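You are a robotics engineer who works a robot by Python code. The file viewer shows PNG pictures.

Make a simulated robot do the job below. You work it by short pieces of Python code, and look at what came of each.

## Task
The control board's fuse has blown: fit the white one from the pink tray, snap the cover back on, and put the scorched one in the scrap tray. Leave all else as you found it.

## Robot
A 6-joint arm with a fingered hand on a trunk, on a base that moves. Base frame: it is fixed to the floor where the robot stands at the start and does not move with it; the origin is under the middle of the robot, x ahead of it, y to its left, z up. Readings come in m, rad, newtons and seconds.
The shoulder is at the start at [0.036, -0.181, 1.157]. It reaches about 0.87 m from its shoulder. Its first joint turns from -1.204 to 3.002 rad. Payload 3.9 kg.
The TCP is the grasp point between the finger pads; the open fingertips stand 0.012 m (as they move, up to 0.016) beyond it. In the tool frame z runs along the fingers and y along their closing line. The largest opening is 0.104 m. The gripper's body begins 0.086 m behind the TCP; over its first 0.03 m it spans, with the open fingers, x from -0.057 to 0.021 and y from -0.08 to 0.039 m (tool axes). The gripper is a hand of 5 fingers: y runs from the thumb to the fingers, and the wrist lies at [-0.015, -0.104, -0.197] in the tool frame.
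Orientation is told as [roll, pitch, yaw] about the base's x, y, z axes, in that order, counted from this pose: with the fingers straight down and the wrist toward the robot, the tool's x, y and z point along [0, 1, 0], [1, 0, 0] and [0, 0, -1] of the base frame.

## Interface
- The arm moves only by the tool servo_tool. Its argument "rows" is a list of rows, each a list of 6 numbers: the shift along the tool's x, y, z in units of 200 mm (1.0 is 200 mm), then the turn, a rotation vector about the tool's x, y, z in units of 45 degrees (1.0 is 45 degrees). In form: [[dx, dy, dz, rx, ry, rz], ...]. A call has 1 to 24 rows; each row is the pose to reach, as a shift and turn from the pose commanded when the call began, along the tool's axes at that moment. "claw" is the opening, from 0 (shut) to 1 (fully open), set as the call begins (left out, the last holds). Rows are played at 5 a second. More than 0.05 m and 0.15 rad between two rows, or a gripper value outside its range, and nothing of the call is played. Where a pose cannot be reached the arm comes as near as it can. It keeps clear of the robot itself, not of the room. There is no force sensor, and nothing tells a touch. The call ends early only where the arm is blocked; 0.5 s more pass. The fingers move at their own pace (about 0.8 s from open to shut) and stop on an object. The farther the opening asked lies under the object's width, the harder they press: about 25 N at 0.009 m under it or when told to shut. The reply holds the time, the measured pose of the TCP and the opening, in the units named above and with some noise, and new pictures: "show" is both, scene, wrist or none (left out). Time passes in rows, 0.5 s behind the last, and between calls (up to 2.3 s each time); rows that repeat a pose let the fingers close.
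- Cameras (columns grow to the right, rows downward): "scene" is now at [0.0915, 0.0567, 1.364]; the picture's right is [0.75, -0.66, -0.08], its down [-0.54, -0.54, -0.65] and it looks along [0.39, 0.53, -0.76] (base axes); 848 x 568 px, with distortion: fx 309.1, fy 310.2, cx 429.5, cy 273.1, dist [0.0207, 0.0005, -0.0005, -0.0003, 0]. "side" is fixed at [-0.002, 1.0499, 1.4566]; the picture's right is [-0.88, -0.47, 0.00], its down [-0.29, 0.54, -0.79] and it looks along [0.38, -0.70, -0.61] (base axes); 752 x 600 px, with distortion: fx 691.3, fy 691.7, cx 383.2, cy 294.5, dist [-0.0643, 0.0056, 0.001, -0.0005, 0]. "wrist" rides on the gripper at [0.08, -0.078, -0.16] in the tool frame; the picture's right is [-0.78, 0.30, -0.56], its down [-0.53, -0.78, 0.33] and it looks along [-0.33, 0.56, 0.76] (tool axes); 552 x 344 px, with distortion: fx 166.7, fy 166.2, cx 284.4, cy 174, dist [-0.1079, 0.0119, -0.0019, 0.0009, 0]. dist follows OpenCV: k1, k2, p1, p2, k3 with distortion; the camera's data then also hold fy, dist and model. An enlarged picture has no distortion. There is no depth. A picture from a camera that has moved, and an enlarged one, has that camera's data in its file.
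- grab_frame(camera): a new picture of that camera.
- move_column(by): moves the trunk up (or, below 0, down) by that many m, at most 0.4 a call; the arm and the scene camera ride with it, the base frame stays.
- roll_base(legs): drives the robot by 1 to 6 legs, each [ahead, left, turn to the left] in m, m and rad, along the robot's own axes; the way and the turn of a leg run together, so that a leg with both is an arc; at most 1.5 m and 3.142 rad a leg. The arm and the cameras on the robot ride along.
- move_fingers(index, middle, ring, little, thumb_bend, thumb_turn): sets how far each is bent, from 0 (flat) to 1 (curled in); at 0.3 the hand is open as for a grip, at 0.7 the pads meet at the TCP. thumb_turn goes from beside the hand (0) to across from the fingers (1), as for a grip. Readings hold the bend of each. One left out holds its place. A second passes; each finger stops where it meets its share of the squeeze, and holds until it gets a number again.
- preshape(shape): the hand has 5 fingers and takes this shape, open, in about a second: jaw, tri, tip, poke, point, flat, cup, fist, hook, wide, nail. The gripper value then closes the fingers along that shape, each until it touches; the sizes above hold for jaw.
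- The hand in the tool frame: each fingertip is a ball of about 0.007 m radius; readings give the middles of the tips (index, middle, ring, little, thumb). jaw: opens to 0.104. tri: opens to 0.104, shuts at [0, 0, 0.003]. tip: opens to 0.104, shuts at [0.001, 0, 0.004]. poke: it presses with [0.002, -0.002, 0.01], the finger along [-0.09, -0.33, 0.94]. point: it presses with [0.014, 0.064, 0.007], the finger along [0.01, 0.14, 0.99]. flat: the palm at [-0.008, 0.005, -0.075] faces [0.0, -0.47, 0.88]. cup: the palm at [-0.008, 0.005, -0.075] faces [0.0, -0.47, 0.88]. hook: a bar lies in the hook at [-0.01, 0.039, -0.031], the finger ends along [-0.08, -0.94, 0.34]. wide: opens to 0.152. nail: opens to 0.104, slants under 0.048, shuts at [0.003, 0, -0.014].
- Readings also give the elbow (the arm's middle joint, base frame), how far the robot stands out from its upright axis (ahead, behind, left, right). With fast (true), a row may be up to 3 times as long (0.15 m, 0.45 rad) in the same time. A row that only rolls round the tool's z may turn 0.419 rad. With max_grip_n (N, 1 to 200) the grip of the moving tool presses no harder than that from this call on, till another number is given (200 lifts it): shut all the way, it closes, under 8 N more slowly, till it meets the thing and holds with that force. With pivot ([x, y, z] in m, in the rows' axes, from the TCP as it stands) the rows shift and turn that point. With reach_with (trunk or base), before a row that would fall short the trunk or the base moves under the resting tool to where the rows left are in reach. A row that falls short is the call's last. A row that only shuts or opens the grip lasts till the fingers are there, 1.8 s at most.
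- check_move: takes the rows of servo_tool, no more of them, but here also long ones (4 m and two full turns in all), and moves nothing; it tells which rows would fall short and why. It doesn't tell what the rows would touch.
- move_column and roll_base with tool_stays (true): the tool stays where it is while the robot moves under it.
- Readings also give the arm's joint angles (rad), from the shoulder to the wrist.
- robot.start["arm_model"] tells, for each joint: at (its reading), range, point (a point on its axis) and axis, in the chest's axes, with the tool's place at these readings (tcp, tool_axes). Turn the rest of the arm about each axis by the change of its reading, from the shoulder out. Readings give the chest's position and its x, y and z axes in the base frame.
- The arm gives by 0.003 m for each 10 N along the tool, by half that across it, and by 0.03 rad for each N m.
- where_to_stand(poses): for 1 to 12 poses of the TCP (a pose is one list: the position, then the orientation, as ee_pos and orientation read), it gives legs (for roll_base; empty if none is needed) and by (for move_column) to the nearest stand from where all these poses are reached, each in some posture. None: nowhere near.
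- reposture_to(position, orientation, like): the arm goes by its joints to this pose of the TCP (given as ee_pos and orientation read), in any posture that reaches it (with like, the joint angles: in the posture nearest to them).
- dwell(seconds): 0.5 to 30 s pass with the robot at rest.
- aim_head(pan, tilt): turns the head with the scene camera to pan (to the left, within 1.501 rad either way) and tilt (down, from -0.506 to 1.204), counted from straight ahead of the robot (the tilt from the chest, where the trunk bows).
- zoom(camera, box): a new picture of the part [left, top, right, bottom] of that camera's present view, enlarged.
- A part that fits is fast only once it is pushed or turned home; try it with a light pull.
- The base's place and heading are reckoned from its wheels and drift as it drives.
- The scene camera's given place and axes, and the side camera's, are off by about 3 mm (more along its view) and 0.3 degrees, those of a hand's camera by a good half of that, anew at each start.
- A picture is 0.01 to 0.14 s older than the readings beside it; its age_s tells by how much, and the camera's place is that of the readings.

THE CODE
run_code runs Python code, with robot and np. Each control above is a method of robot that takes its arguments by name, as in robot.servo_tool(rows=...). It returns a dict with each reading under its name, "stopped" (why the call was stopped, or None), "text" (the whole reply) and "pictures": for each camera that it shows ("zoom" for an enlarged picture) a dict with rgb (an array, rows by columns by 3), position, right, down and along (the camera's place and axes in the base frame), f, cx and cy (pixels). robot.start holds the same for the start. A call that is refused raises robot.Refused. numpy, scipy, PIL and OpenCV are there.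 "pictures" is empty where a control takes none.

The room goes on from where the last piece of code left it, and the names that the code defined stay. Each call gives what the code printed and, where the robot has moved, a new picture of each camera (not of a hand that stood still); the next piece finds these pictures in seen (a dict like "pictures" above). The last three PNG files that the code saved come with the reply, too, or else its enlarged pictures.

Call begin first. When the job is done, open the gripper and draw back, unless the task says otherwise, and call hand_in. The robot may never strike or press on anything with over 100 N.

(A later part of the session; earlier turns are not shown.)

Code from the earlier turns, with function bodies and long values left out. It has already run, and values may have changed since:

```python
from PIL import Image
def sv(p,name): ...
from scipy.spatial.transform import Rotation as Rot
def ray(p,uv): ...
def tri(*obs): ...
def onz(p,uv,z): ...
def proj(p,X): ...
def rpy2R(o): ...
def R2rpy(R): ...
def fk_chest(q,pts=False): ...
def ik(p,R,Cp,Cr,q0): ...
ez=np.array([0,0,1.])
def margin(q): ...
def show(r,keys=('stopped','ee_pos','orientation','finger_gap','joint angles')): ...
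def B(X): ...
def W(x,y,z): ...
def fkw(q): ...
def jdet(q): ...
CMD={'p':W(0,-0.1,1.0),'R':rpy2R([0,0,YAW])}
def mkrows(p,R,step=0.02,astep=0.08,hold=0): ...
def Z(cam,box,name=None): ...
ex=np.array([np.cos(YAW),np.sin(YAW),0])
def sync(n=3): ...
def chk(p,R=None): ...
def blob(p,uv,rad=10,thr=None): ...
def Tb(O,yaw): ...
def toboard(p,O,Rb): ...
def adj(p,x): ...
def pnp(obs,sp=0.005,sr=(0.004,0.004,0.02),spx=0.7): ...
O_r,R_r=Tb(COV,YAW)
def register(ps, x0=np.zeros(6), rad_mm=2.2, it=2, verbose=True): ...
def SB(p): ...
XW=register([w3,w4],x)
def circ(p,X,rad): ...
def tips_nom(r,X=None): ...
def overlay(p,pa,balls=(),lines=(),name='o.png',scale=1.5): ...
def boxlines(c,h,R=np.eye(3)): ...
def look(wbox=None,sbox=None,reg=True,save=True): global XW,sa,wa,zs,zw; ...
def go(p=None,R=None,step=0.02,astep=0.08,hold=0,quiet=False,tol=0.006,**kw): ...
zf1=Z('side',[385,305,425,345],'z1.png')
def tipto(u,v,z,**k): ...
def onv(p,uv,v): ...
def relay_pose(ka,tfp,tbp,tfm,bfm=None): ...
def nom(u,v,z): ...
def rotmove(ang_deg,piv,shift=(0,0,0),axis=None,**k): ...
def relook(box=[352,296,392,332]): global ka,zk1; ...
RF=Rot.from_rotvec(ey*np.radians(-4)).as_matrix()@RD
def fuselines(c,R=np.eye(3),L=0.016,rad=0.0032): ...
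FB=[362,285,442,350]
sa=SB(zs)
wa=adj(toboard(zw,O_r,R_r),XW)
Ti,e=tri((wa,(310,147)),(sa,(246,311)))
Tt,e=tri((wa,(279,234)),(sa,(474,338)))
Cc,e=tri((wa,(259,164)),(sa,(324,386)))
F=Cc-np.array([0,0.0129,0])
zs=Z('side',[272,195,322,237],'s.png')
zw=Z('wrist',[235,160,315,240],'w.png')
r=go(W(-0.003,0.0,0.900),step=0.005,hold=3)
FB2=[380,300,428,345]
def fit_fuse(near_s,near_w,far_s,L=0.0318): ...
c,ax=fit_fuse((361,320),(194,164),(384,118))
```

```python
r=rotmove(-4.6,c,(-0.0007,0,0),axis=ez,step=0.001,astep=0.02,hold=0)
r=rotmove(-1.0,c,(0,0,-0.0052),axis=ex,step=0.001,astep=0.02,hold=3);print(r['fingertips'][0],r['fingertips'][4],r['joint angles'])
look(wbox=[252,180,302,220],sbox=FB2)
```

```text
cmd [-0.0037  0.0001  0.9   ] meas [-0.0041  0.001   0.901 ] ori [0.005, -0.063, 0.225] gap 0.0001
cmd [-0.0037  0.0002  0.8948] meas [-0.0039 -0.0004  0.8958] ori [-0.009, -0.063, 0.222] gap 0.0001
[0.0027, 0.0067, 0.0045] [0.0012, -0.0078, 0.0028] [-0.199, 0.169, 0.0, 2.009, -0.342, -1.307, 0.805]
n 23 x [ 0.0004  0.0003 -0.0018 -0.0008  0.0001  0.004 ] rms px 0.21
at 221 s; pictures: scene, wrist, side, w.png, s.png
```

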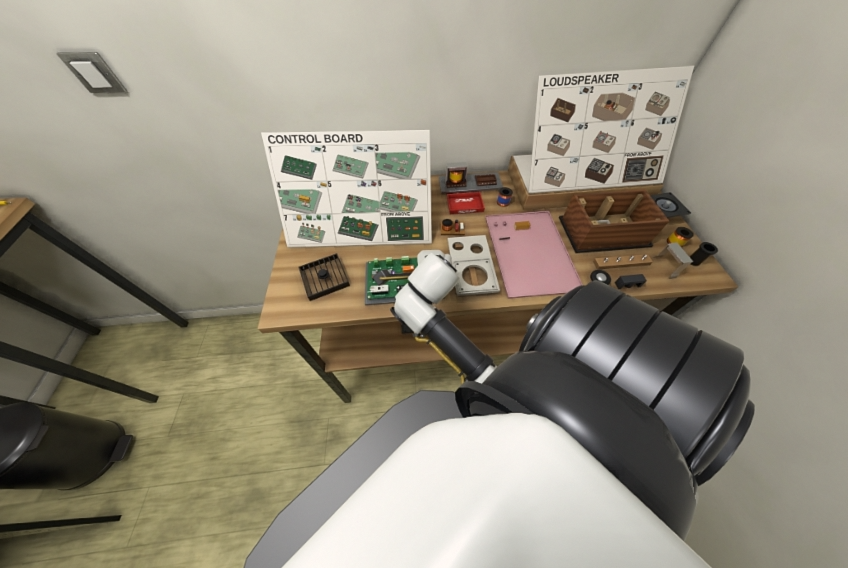

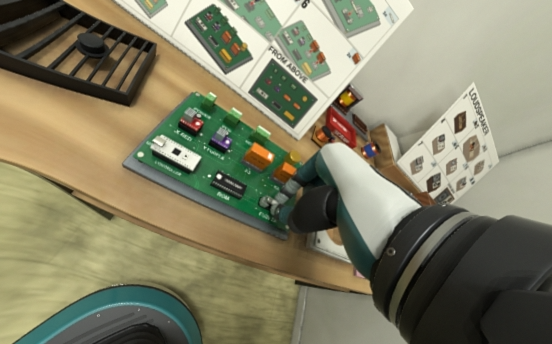

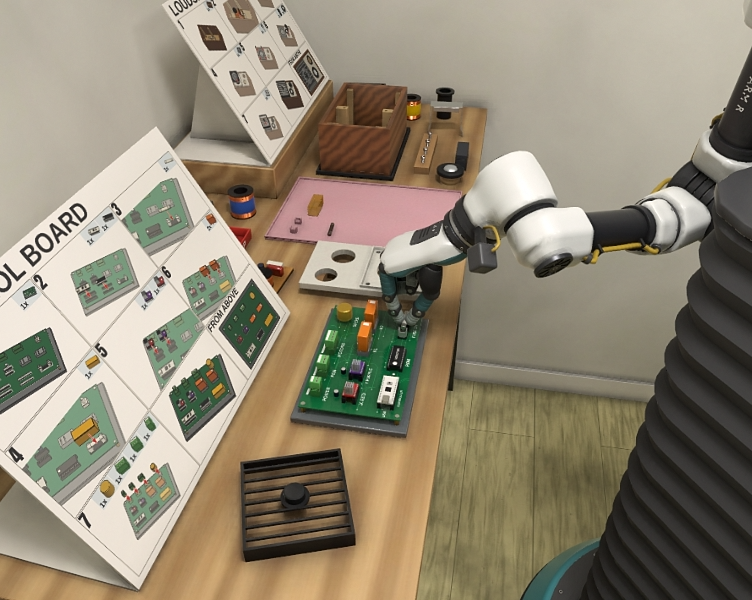

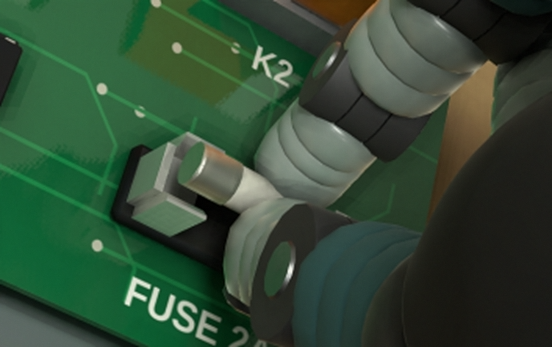

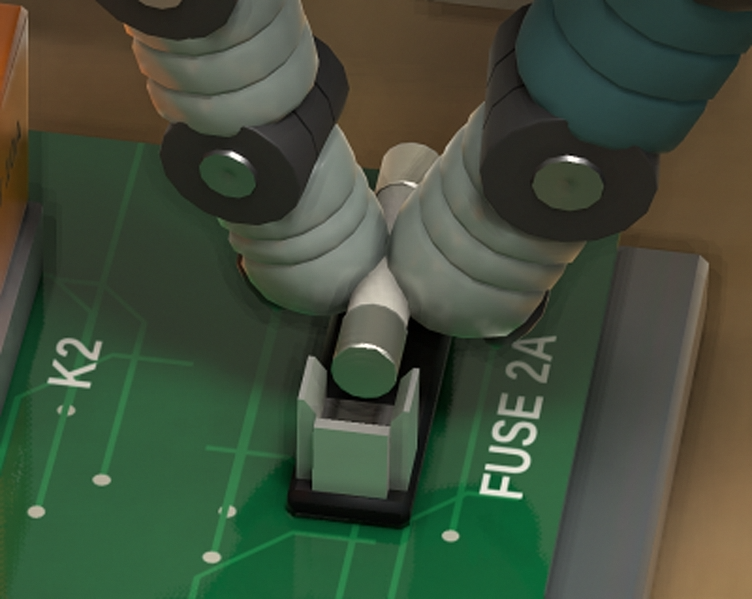

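```python
c,ax=fit_fuse((365,370),(194,164),(412,168))
```

```text
near [-0.0011  0.016   0.0169] [0.0001 0.0001] far [-0.0009 -0.0158  0.0161] centre [-0.001   0.0001  0.0165] yaw 0.3517213859549773 pitch(+v end up) 1.412520835308893
at 221 s; pictures: o1.png, o2.png
```

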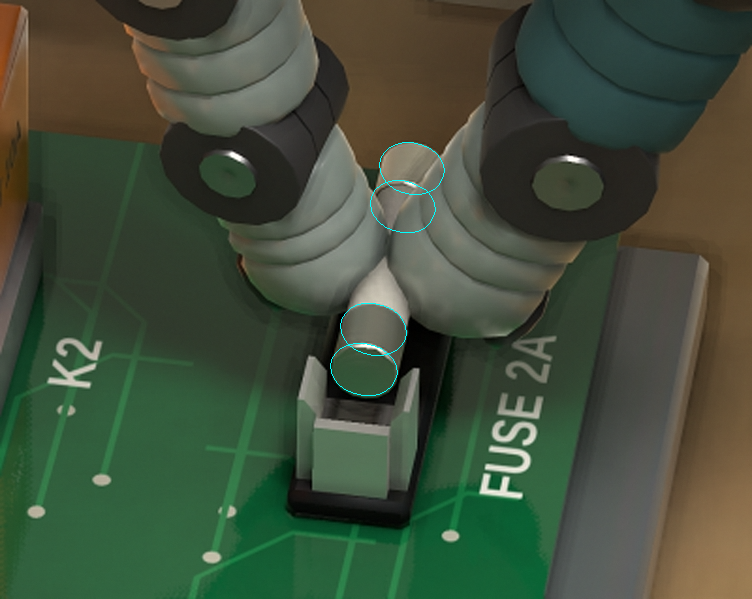

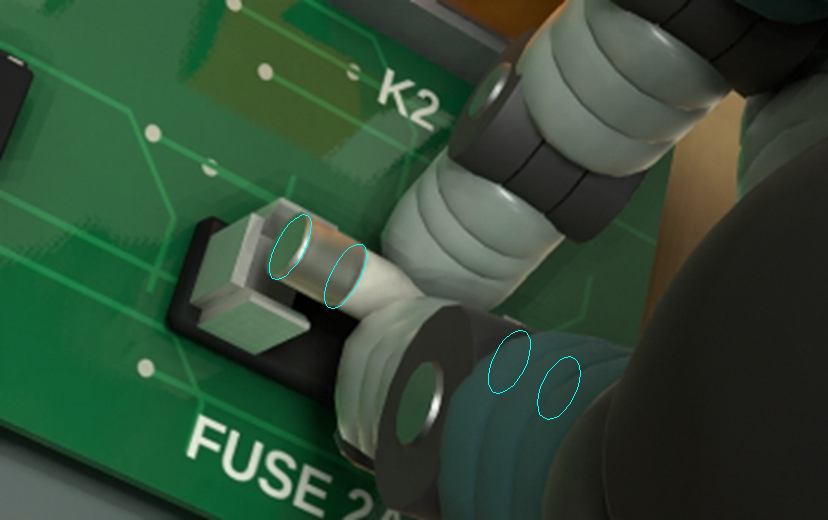

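```python
r=go(CMD['p']+ex*0.0008,step=0.0005,hold=1)
r=go(CMD['p']-ez*0.0032,step=0.0005,hold=3);print(r['fingertips'][0],r['fingertips'][4])
look(wbox=[252,180,302,220],sbox=FB2,save=False)
HOME=fuselines([0,0,0.0111],L=0.0159)
overlay(zs,sa,[],HOME,'o1.png',1.0);overlay(zw,wa,[],HOME,'o2.png',1.5)
```

```text
cmd [-0.0029  0.0002  0.8948] meas [-0.0032 -0.0004  0.896 ] ori [-0.009, -0.063, 0.222] gap 0.0001
cmd [-0.0029  0.0002  0.8916] meas [-0.0028 -0.0007  0.8922] ori [-0.009, -0.063, 0.222] gap 0.0001
[0.0027, 0.0067, 0.0045] [0.0012, -0.0078, 0.0028]
n 22 x [ 0.0014  0.0022 -0.0001  0.0003 -0.001   0.0046] rms px 0.17
at 224 s; pictures: scene, wrist, side, o1.png, o2.png
```

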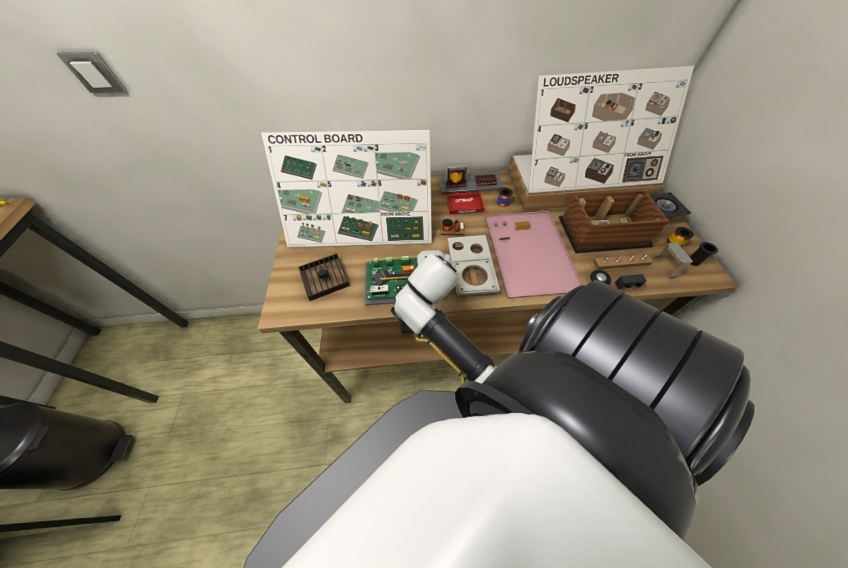

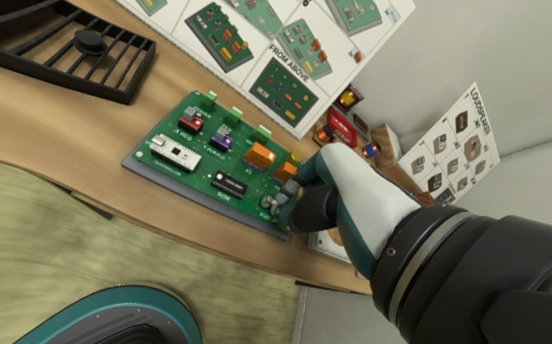

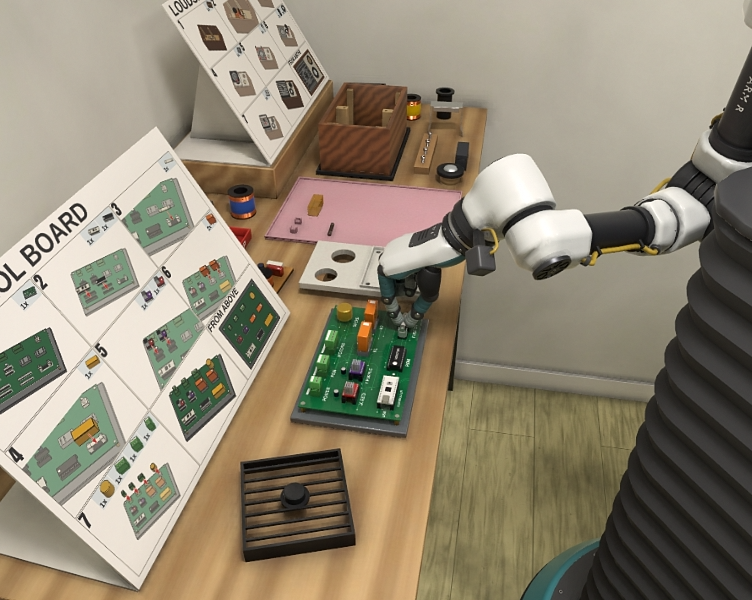

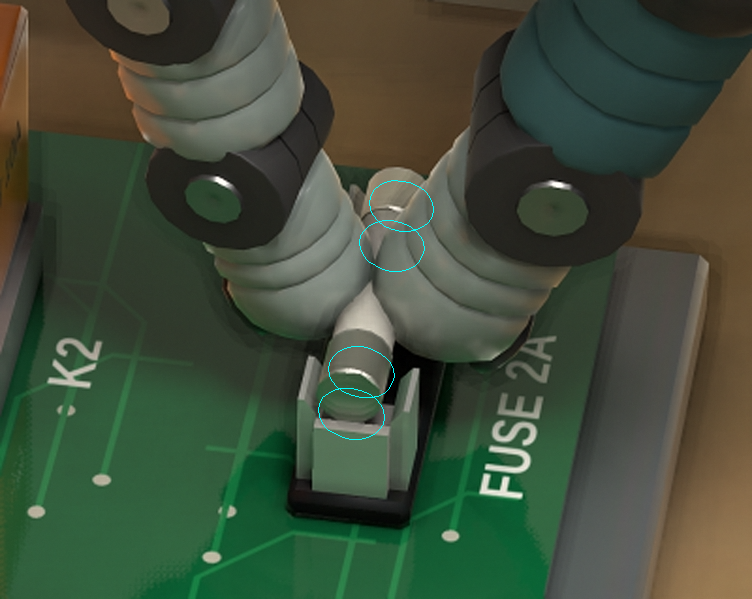

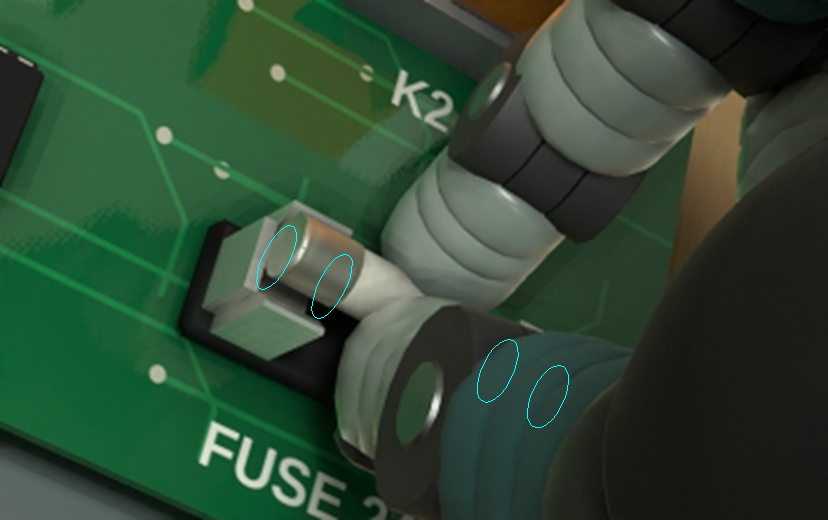

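```python
r=go(CMD['p']-ez*0.0055-ex*0.0003,step=0.0005,hold=3,tol=0.012);print(r['fingertips'][0],r['fingertips'][4])
look(wbox=[252,180,302,220],sbox=FB2,save=False)
overlay(zs,sa,[],HOME,'o1.png',1.0);overlay(zw,wa,[],HOME,'o2.png',1.5)
```

```text
cmd [-0.0032  0.0002  0.8861] meas [-0.0033 -0.0002  0.89  ] ori [-0.01, -0.065, 0.224] gap 0.0001
[0.0018, 0.0063, 0.0032] [0.0003, -0.0077, 0.0033]
n 22 x [ 0.0001  0.0012 -0.0006 -0.0009 -0.0003  0.0065] rms px 0.17
at 227 s; pictures: scene, wrist, side, o1.png, o2.png
```

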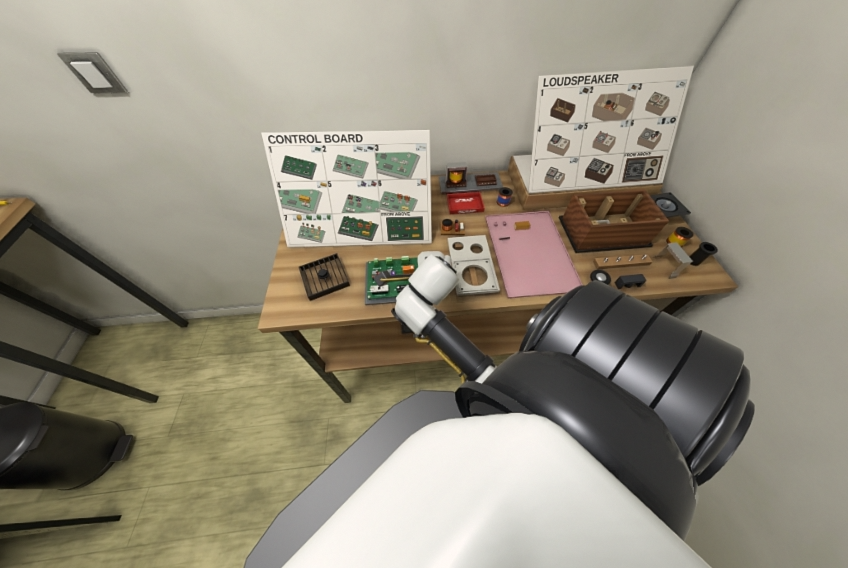

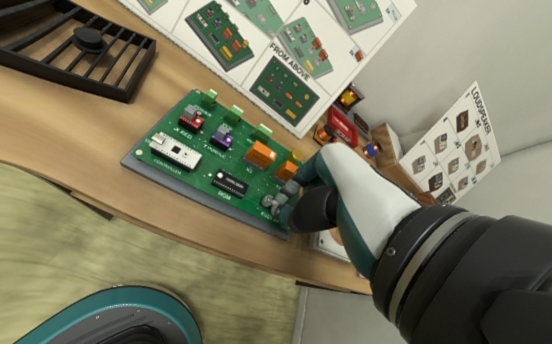

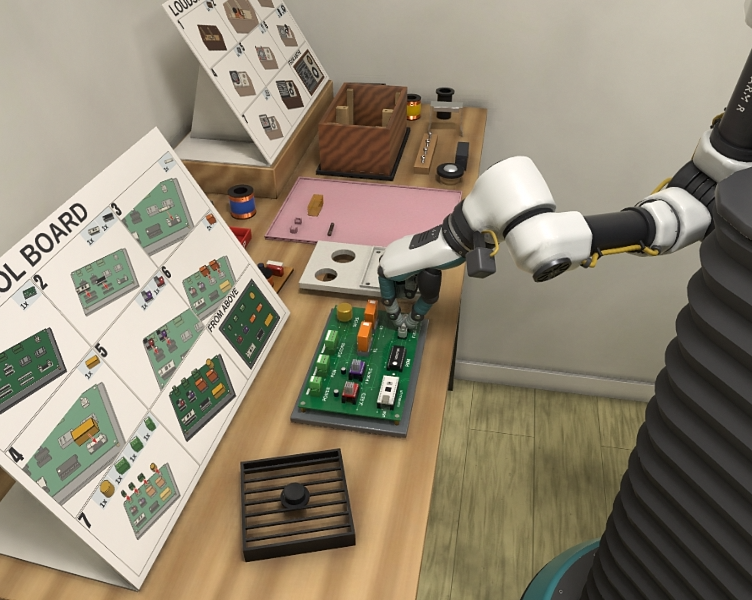

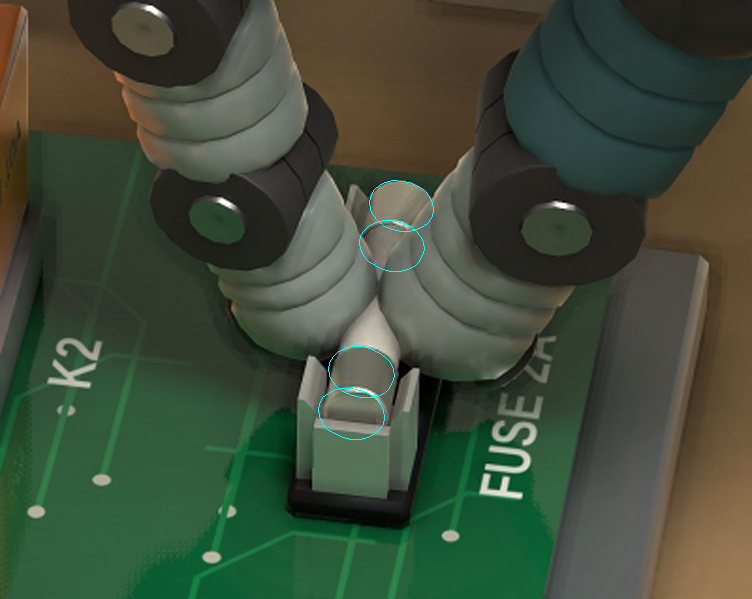

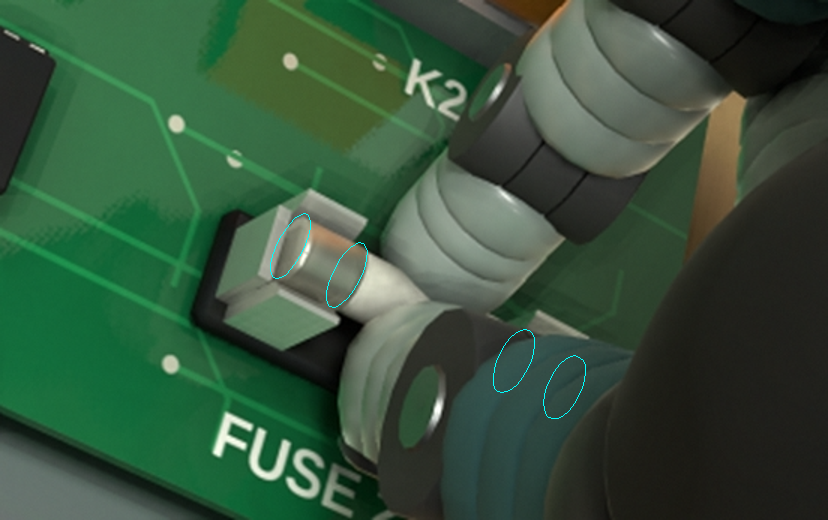

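```python
r=go(CMD['p']-ez*0.002,step=0.0005,hold=3,tol=0.012);print(r['fingertips'][0],r['fingertips'][4])
r=go(CMD['p']+ez*0.0045,step=0.001,hold=2,tol=0.012)
r=go(claw=0.10,hold=5);print(r['fingertips'][0],r['fingertips'][4])
r=go(W(-0.004,0.0,0.94),step=0.005,hold=2)
zf3=Z('side',[385,305,425,345],'z1.png')
a_=np.asarray(zf1['rgb']).astype(np.uint8)[100:530,230:500];b_=np.asarray(zf3['rgb']).astype(np.uint8)[100:530,230:500]
Image.fromarray(np.hstack([a_,b_])).resize((1080,860),Image.BICUBIC).save('cmp.png')
look(wbox=[225,185,285,235],sbox=FB,save=False);overlay(zw,wa,[],HOME,'o2.png',1.5)
```

```text
cmd [-0.0032  0.0002  0.8841] meas [-0.0035  0.0002  0.8896] ori [-0.01, -0.069, 0.223] gap 0.0001
[0.0021, 0.0075, 0.0035] [0.0003, -0.0077, 0.0033]
cmd [-0.0032  0.0002  0.8886] meas [-0.0037 -0.      0.8905] ori [-0.011, -0.061, 0.223] gap 0.0001
cmd [-0.0032  0.0002  0.8886] meas [-0.0035  0.0004  0.8896] ori [-0.009, -0.061, 0.223] gap 0.012
[0.0013, 0.0118, 0.0045] [-0.0007, -0.0132, 0.0031]
cmd [-0.004 -0.     0.94 ] meas [-0.0025  0.0001  0.941 ] ori [-0.009, -0.061, 0.223] gap 0.012
n 25 x [ 0.0011  0.0009 -0.0005  0.001  -0.0009  0.0059] rms px 0.16
at 235 s; pictures: scene, wrist, side, z1.png, cmp.png, o2.png
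```

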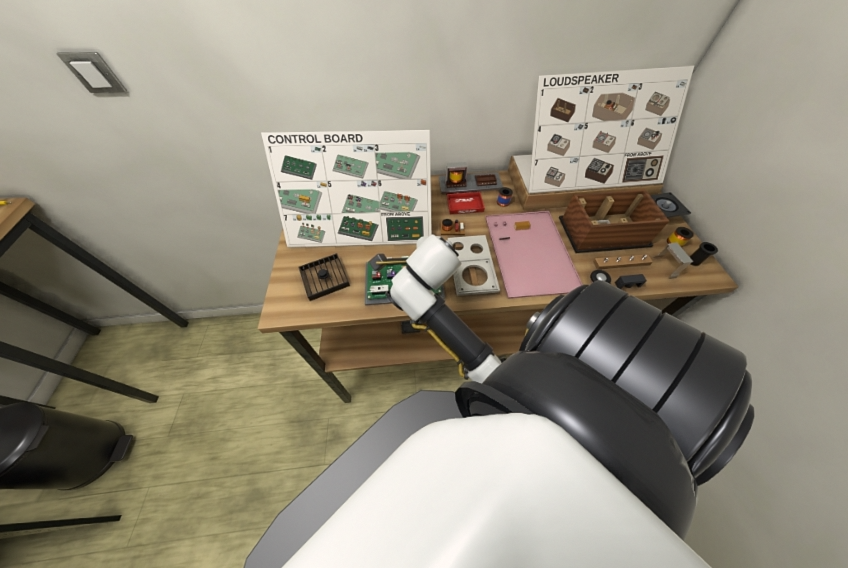

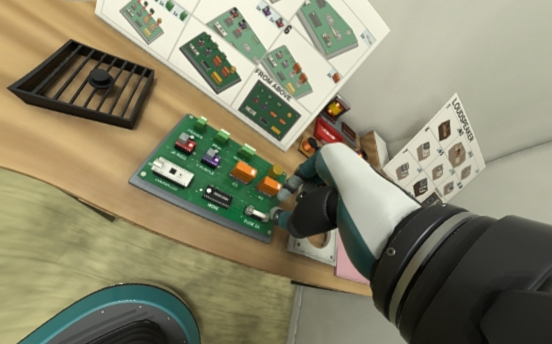

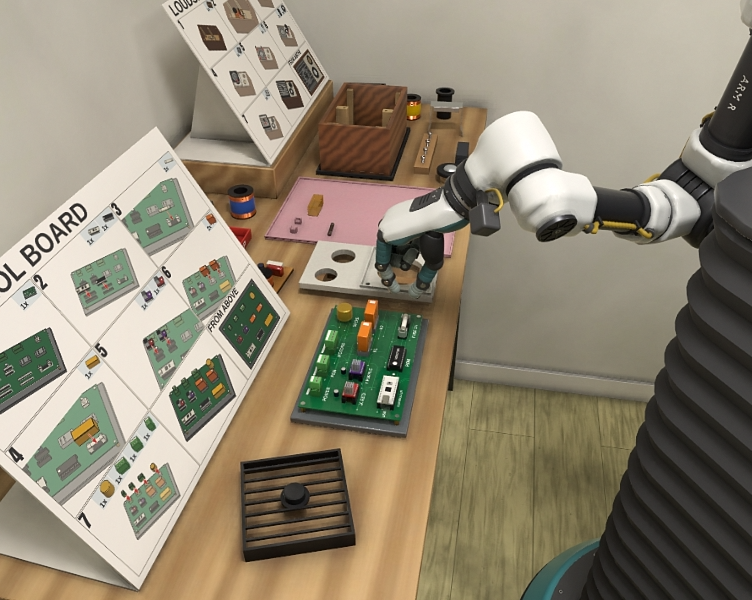

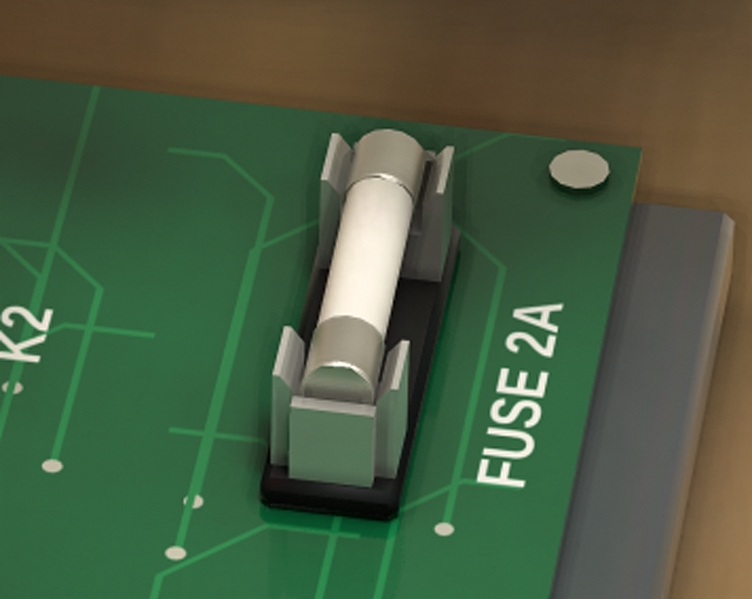

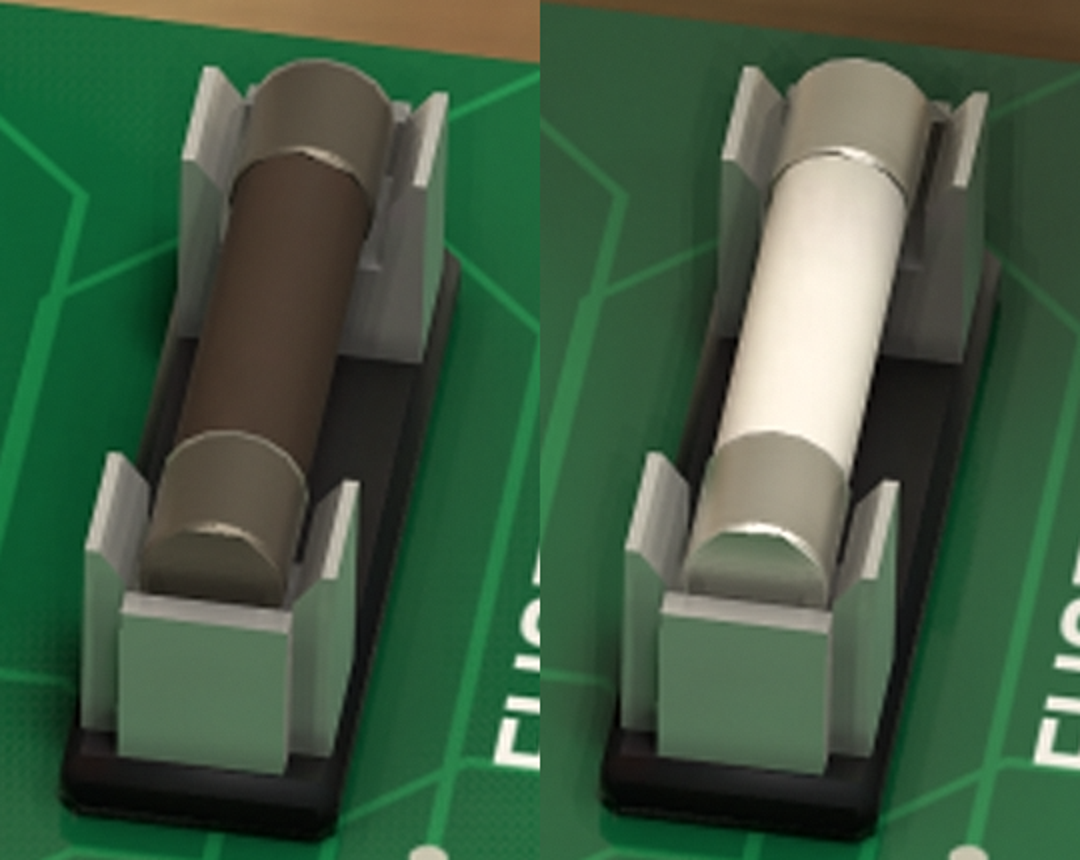

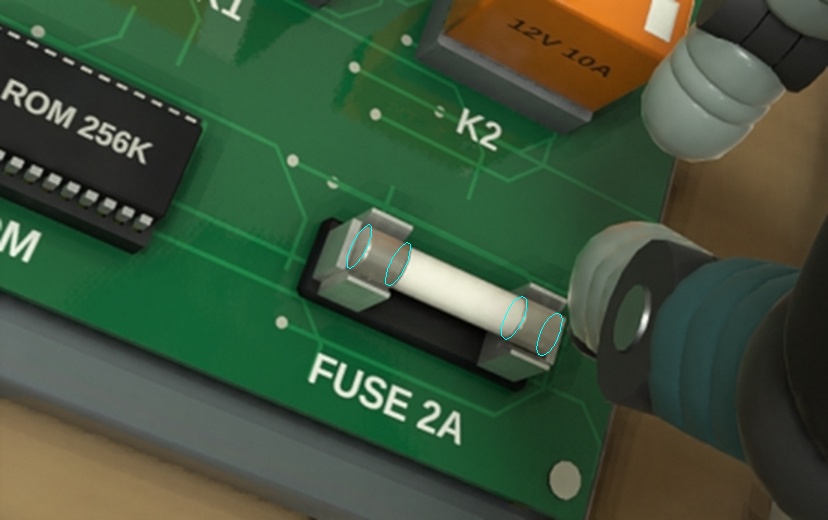

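```python
r=go(W(-0.003,0.0004,0.905),RF,step=0.006,astep=0.02)
r=go(W(-0.003,0.0004,0.8862),step=0.002,hold=2)
r=go(claw=0.0,max_grip_n=2,hold=8);print(r['fingertips'][0],r['fingertips'][4])
za=Z('side',FB2)
r=go(CMD['p']+ez*0.0035,step=0.0005,hold=2);print(r['fingertips'][0],r['fingertips'][4])
zb=Z('side',FB2)
overlay(za,SB(za),[],HOME,'o1.png',1.0);overlay(zb,SB(zb),[],HOME,'o2.png',1.0)
```

```text
cmd [-0.003   0.0004  0.905 ] meas [-0.0027  0.0005  0.9051] ori [0.007, -0.065, 0.299] gap 0.012
cmd [-0.003   0.0004  0.8862] meas [-0.0019  0.0004  0.8853] ori [0.007, -0.065, 0.297] gap 0.012
cmd [-0.003   0.0004  0.8862] meas [-0.0013  0.0004  0.8855] ori [0.007, -0.065, 0.297] gap 0.0
[0.0011, 0.0073, 0.005] [0.0, -0.0103, 0.004]
cmd [-0.003   0.0004  0.8897] meas [-0.0026  0.0011  0.8902] ori [0.009, -0.069, 0.297] gap 0.0
[0.0011, 0.0073, 0.005] [0.0, -0.0103, 0.004]
at 243 s; pictures: scene, wrist, side, o1.png, o2.png
```

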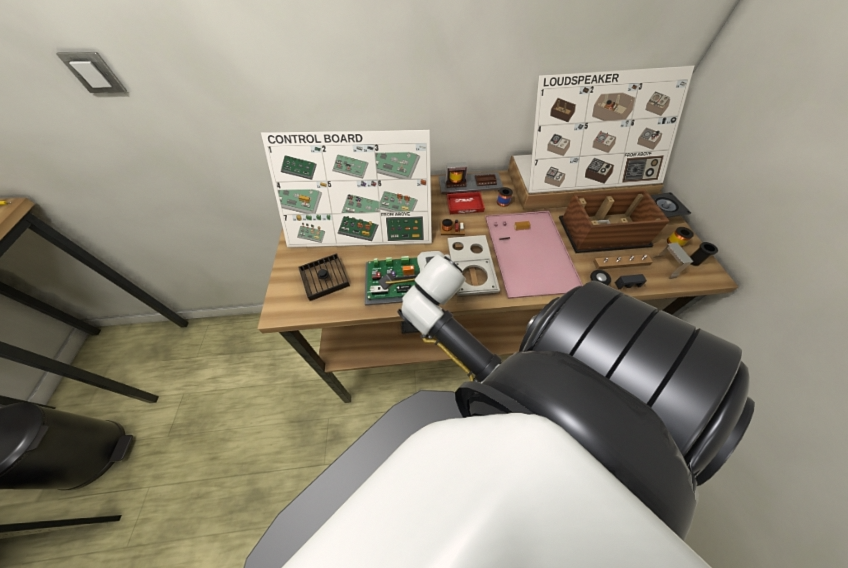

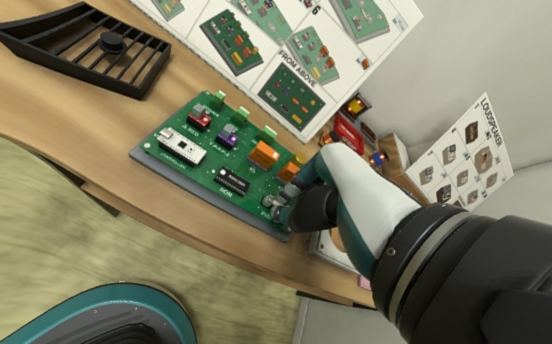

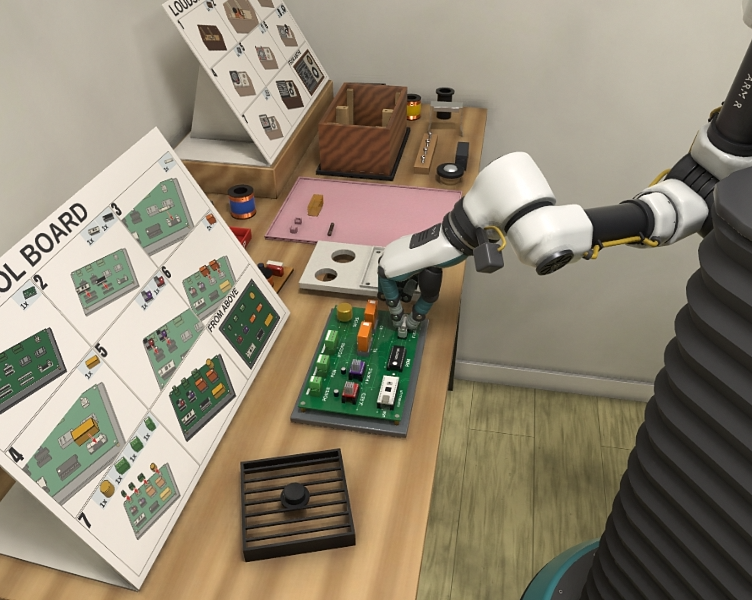

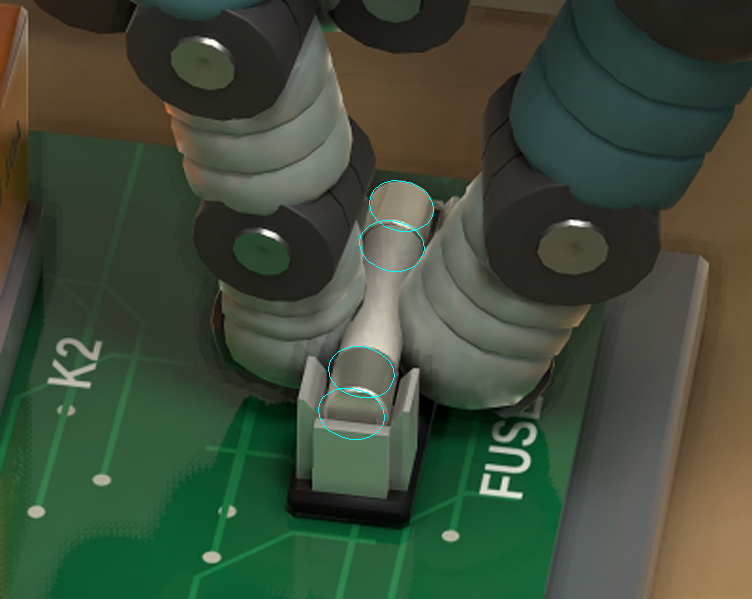

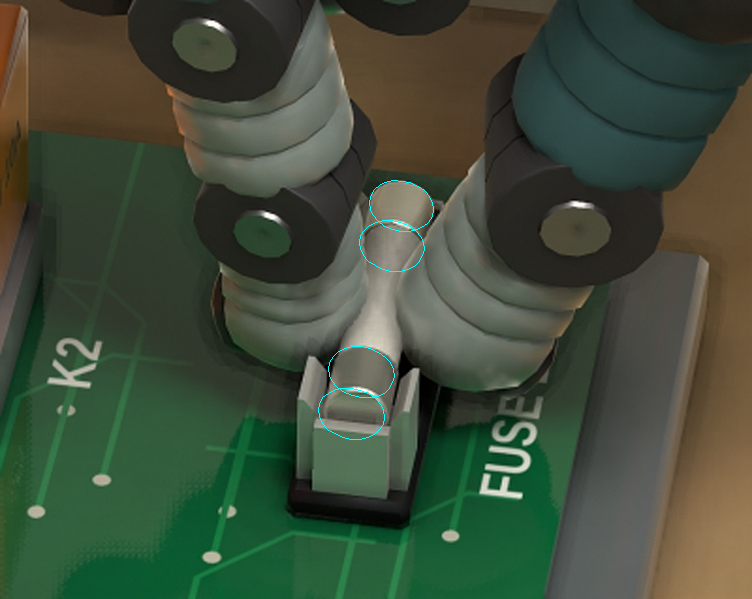

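```python
r=go(claw=0.10,hold=5)
r=go(W(-0.004,0.0,0.94),step=0.006)
zf3=Z('side',[352,295,432,345],'z1.png')
r=go(W(0.12,-0.08,0.937),step=0.02,claw=0.25,max_grip_n=15)
r=go(W(0.20,-0.18,0.93),step=0.02)
r=go(W(0.195,-0.305,0.905),step=0.015)
r=go(W(0.1945,-0.305,0.887),step=0.004,hold=3);print(r['fingertips'][0],r['fingertips'][4])
zs=Z('side',[285,175,345,225],'s.png');zw=Z('wrist',[235,160,315,240],'w.png');sa=SB(zs);wa=adj(toboard(zw,O_r,R_r),XW)
```

```text
cmd [-0.003   0.0004  0.8897] meas [-0.0036  0.0008  0.8888] ori [0.007, -0.066, 0.301] gap 0.0126
cmd [-0.004 -0.     0.94 ] meas [-0.0027 -0.      0.9415] ori [0.007, -0.068, 0.3] gap 0.0126
cmd [ 0.12  -0.08   0.937] meas [ 0.1205 -0.0808  0.9377] ori [0.007, -0.067, 0.301] gap 0.0261
cmd [ 0.2  -0.18  0.93] meas [ 0.2023 -0.1808  0.9286] ori [0.007, -0.067, 0.301] gap 0.0261
cmd [ 0.195 -0.305  0.905] meas [ 0.1953 -0.3067  0.9034] ori [0.007, -0.067, 0.301] gap 0.0261
cmd [ 0.1945 -0.305   0.887 ] meas [ 0.1932 -0.3058  0.8859] ori [0.007, -0.067, 0.301] gap 0.0261
[0.0, 0.0205, 0.005] [0.0, -0.0196, 0.0028]
at 256 s; pictures: scene, wrist, side, z1.png, s.png, w.png
```

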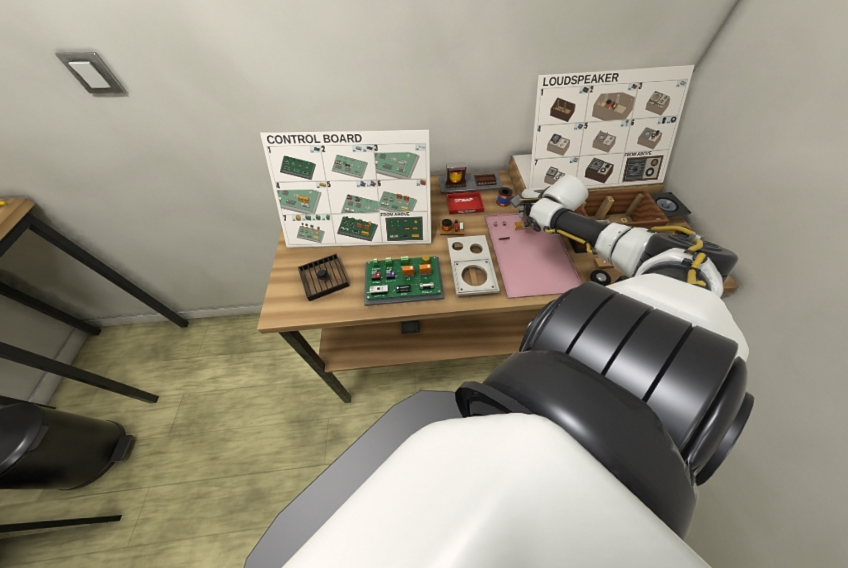

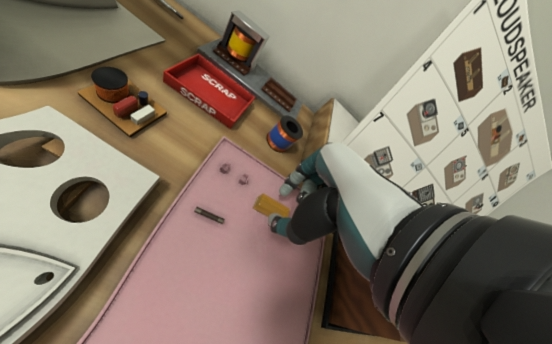

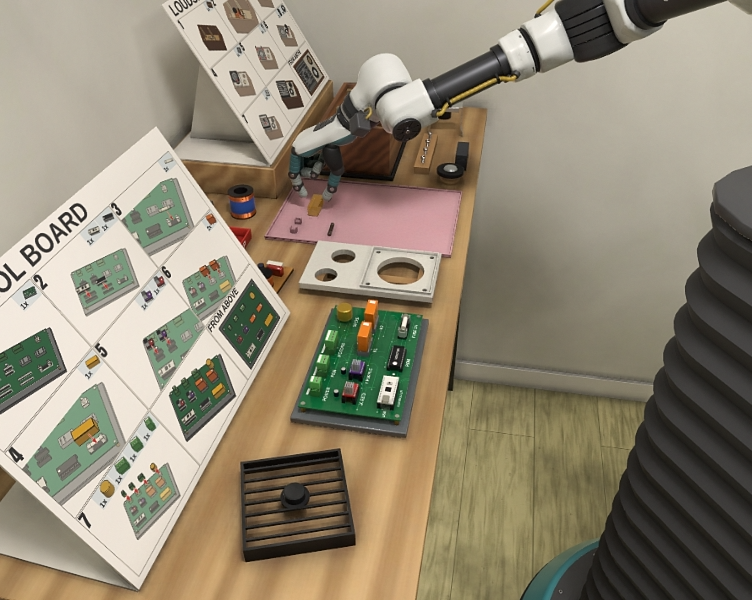

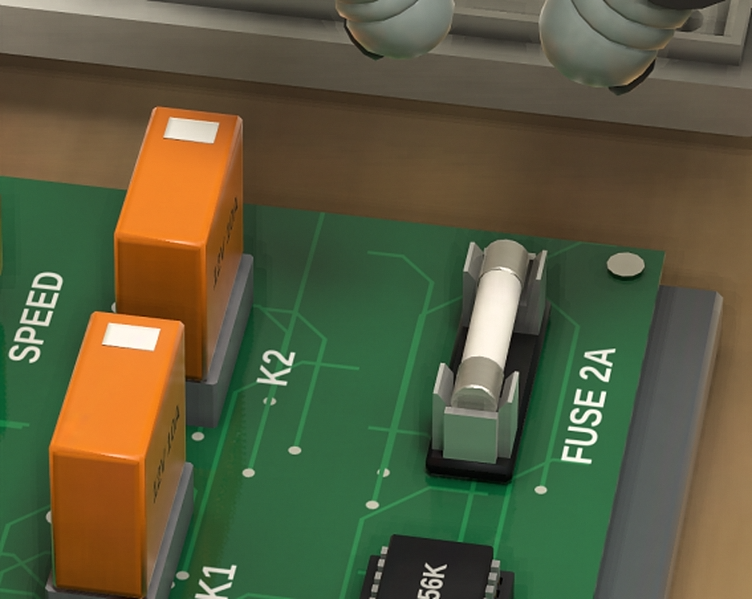

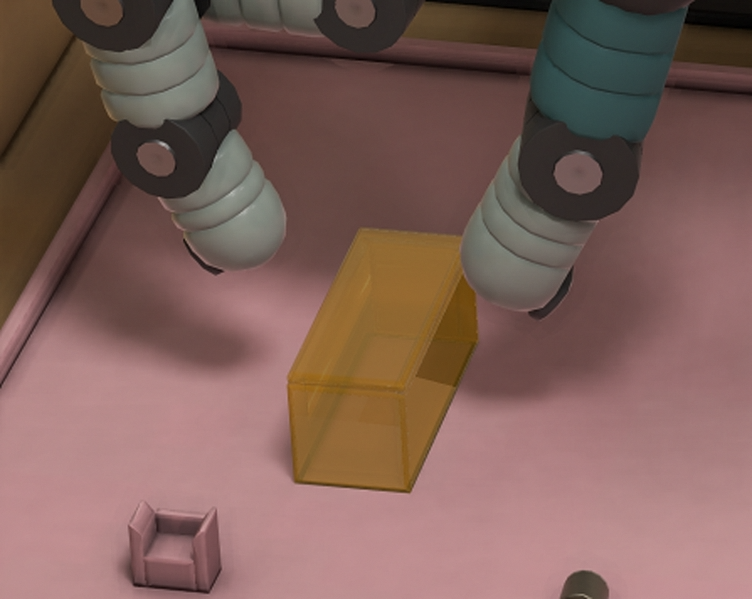

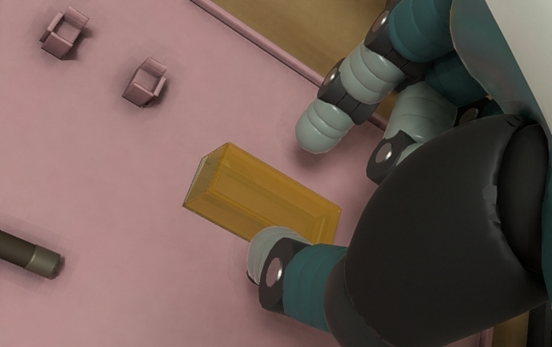

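```python
Ti,e=tri((wa,(319,130)),(sa,(237,220)));print('index',Ti,e)
Tt,e=tri((wa,(274,254)),(sa,(516,256)));print('thumb',Tt,e)
A1,e=tri((wa,(228,142)),(sa,(287,380)));print('top back +v',A1,e)
A2,e=tri((wa,(341,208)),(sa,(359,229)));print('top back -v',A2,e)
A3,e=tri((wa,(182,206)),(sa,(411,492)));print('bottom front +v',A3,e)
cc=(A1+A2)/2-np.array([0.0082,0,0]);print('top centre',cc,'tips rel',(Ti+Tt)/2-cc,'yaw',np.degrees(np.arctan2(-(A1-A2)[0],(A1-A2)[1])))
```

```text
index [ 0.2182 -0.3027  0.0138] [0.0006 0.0006]
thumb [ 0.1782 -0.3022  0.0122] [0.001 0.001]
top back +v [ 0.2066 -0.2828  0.0005] [0.0007 0.0007]
top back -v [ 0.207  -0.3243  0.0015] [0.0006 0.0006]
bottom front +v [ 0.19  -0.283 -0.016] [0.0008 0.0008]
top centre [ 0.1986 -0.3035  0.001 ] tips rel [-0.0004  0.0011  0.012 ] yaw 0.5904962782178675
at 256 s; pictures: none, as the robot has not moved
```

```python
r=go(W(0.195,-0.306,0.870),step=0.002,hold=3)
r=go(claw=0.0,max_grip_n=5,hold=7);print(r['fingertips'][0],r['fingertips'][4])
r=go(claw=0.0,max_grip_n=15,hold=3);print(r['fingertips'][0],r['fingertips'][4])
zs=Z('side',[285,175,345,225],'s0.png')
r=go(CMD['p']+ez*0.015,step=0.002,hold=2);print(r['fingertips'][0],r['fingertips'][4])
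zs=Z('side',[285,175,345,225],'s.png');zw=Z('wrist',[235,160,315,240],'w.png')
```

```text
cmd [ 0.195 -0.306  0.87 ] meas [ 0.1951 -0.3059  0.8696] ori [0.007, -0.067, 0.301] gap 0.0261
cmd [ 0.195 -0.306  0.87 ] meas [ 0.1951 -0.3059  0.8696] ori [0.007, -0.067, 0.301] gap 0.0139
[0.0008, 0.0122, 0.004] [0.0002, -0.0154, 0.0029]
cmd [ 0.195 -0.306  0.87 ] meas [ 0.195  -0.3059  0.8696] ori [0.007, -0.067, 0.301] gap 0.012
[0.0034, 0.0128, 0.0045] [0.0004, -0.0133, 0.0021]
cmd [ 0.195 -0.306  0.885] meas [ 0.1943 -0.3081  0.8837] ori [0.007, -0.067, 0.301] gap 0.0111
[0.0008, 0.0116, 0.0046] [0.0009, -0.0138, 0.0032]
at 264 s; pictures: scene, wrist, side, s0.png, s.png, w.png
```

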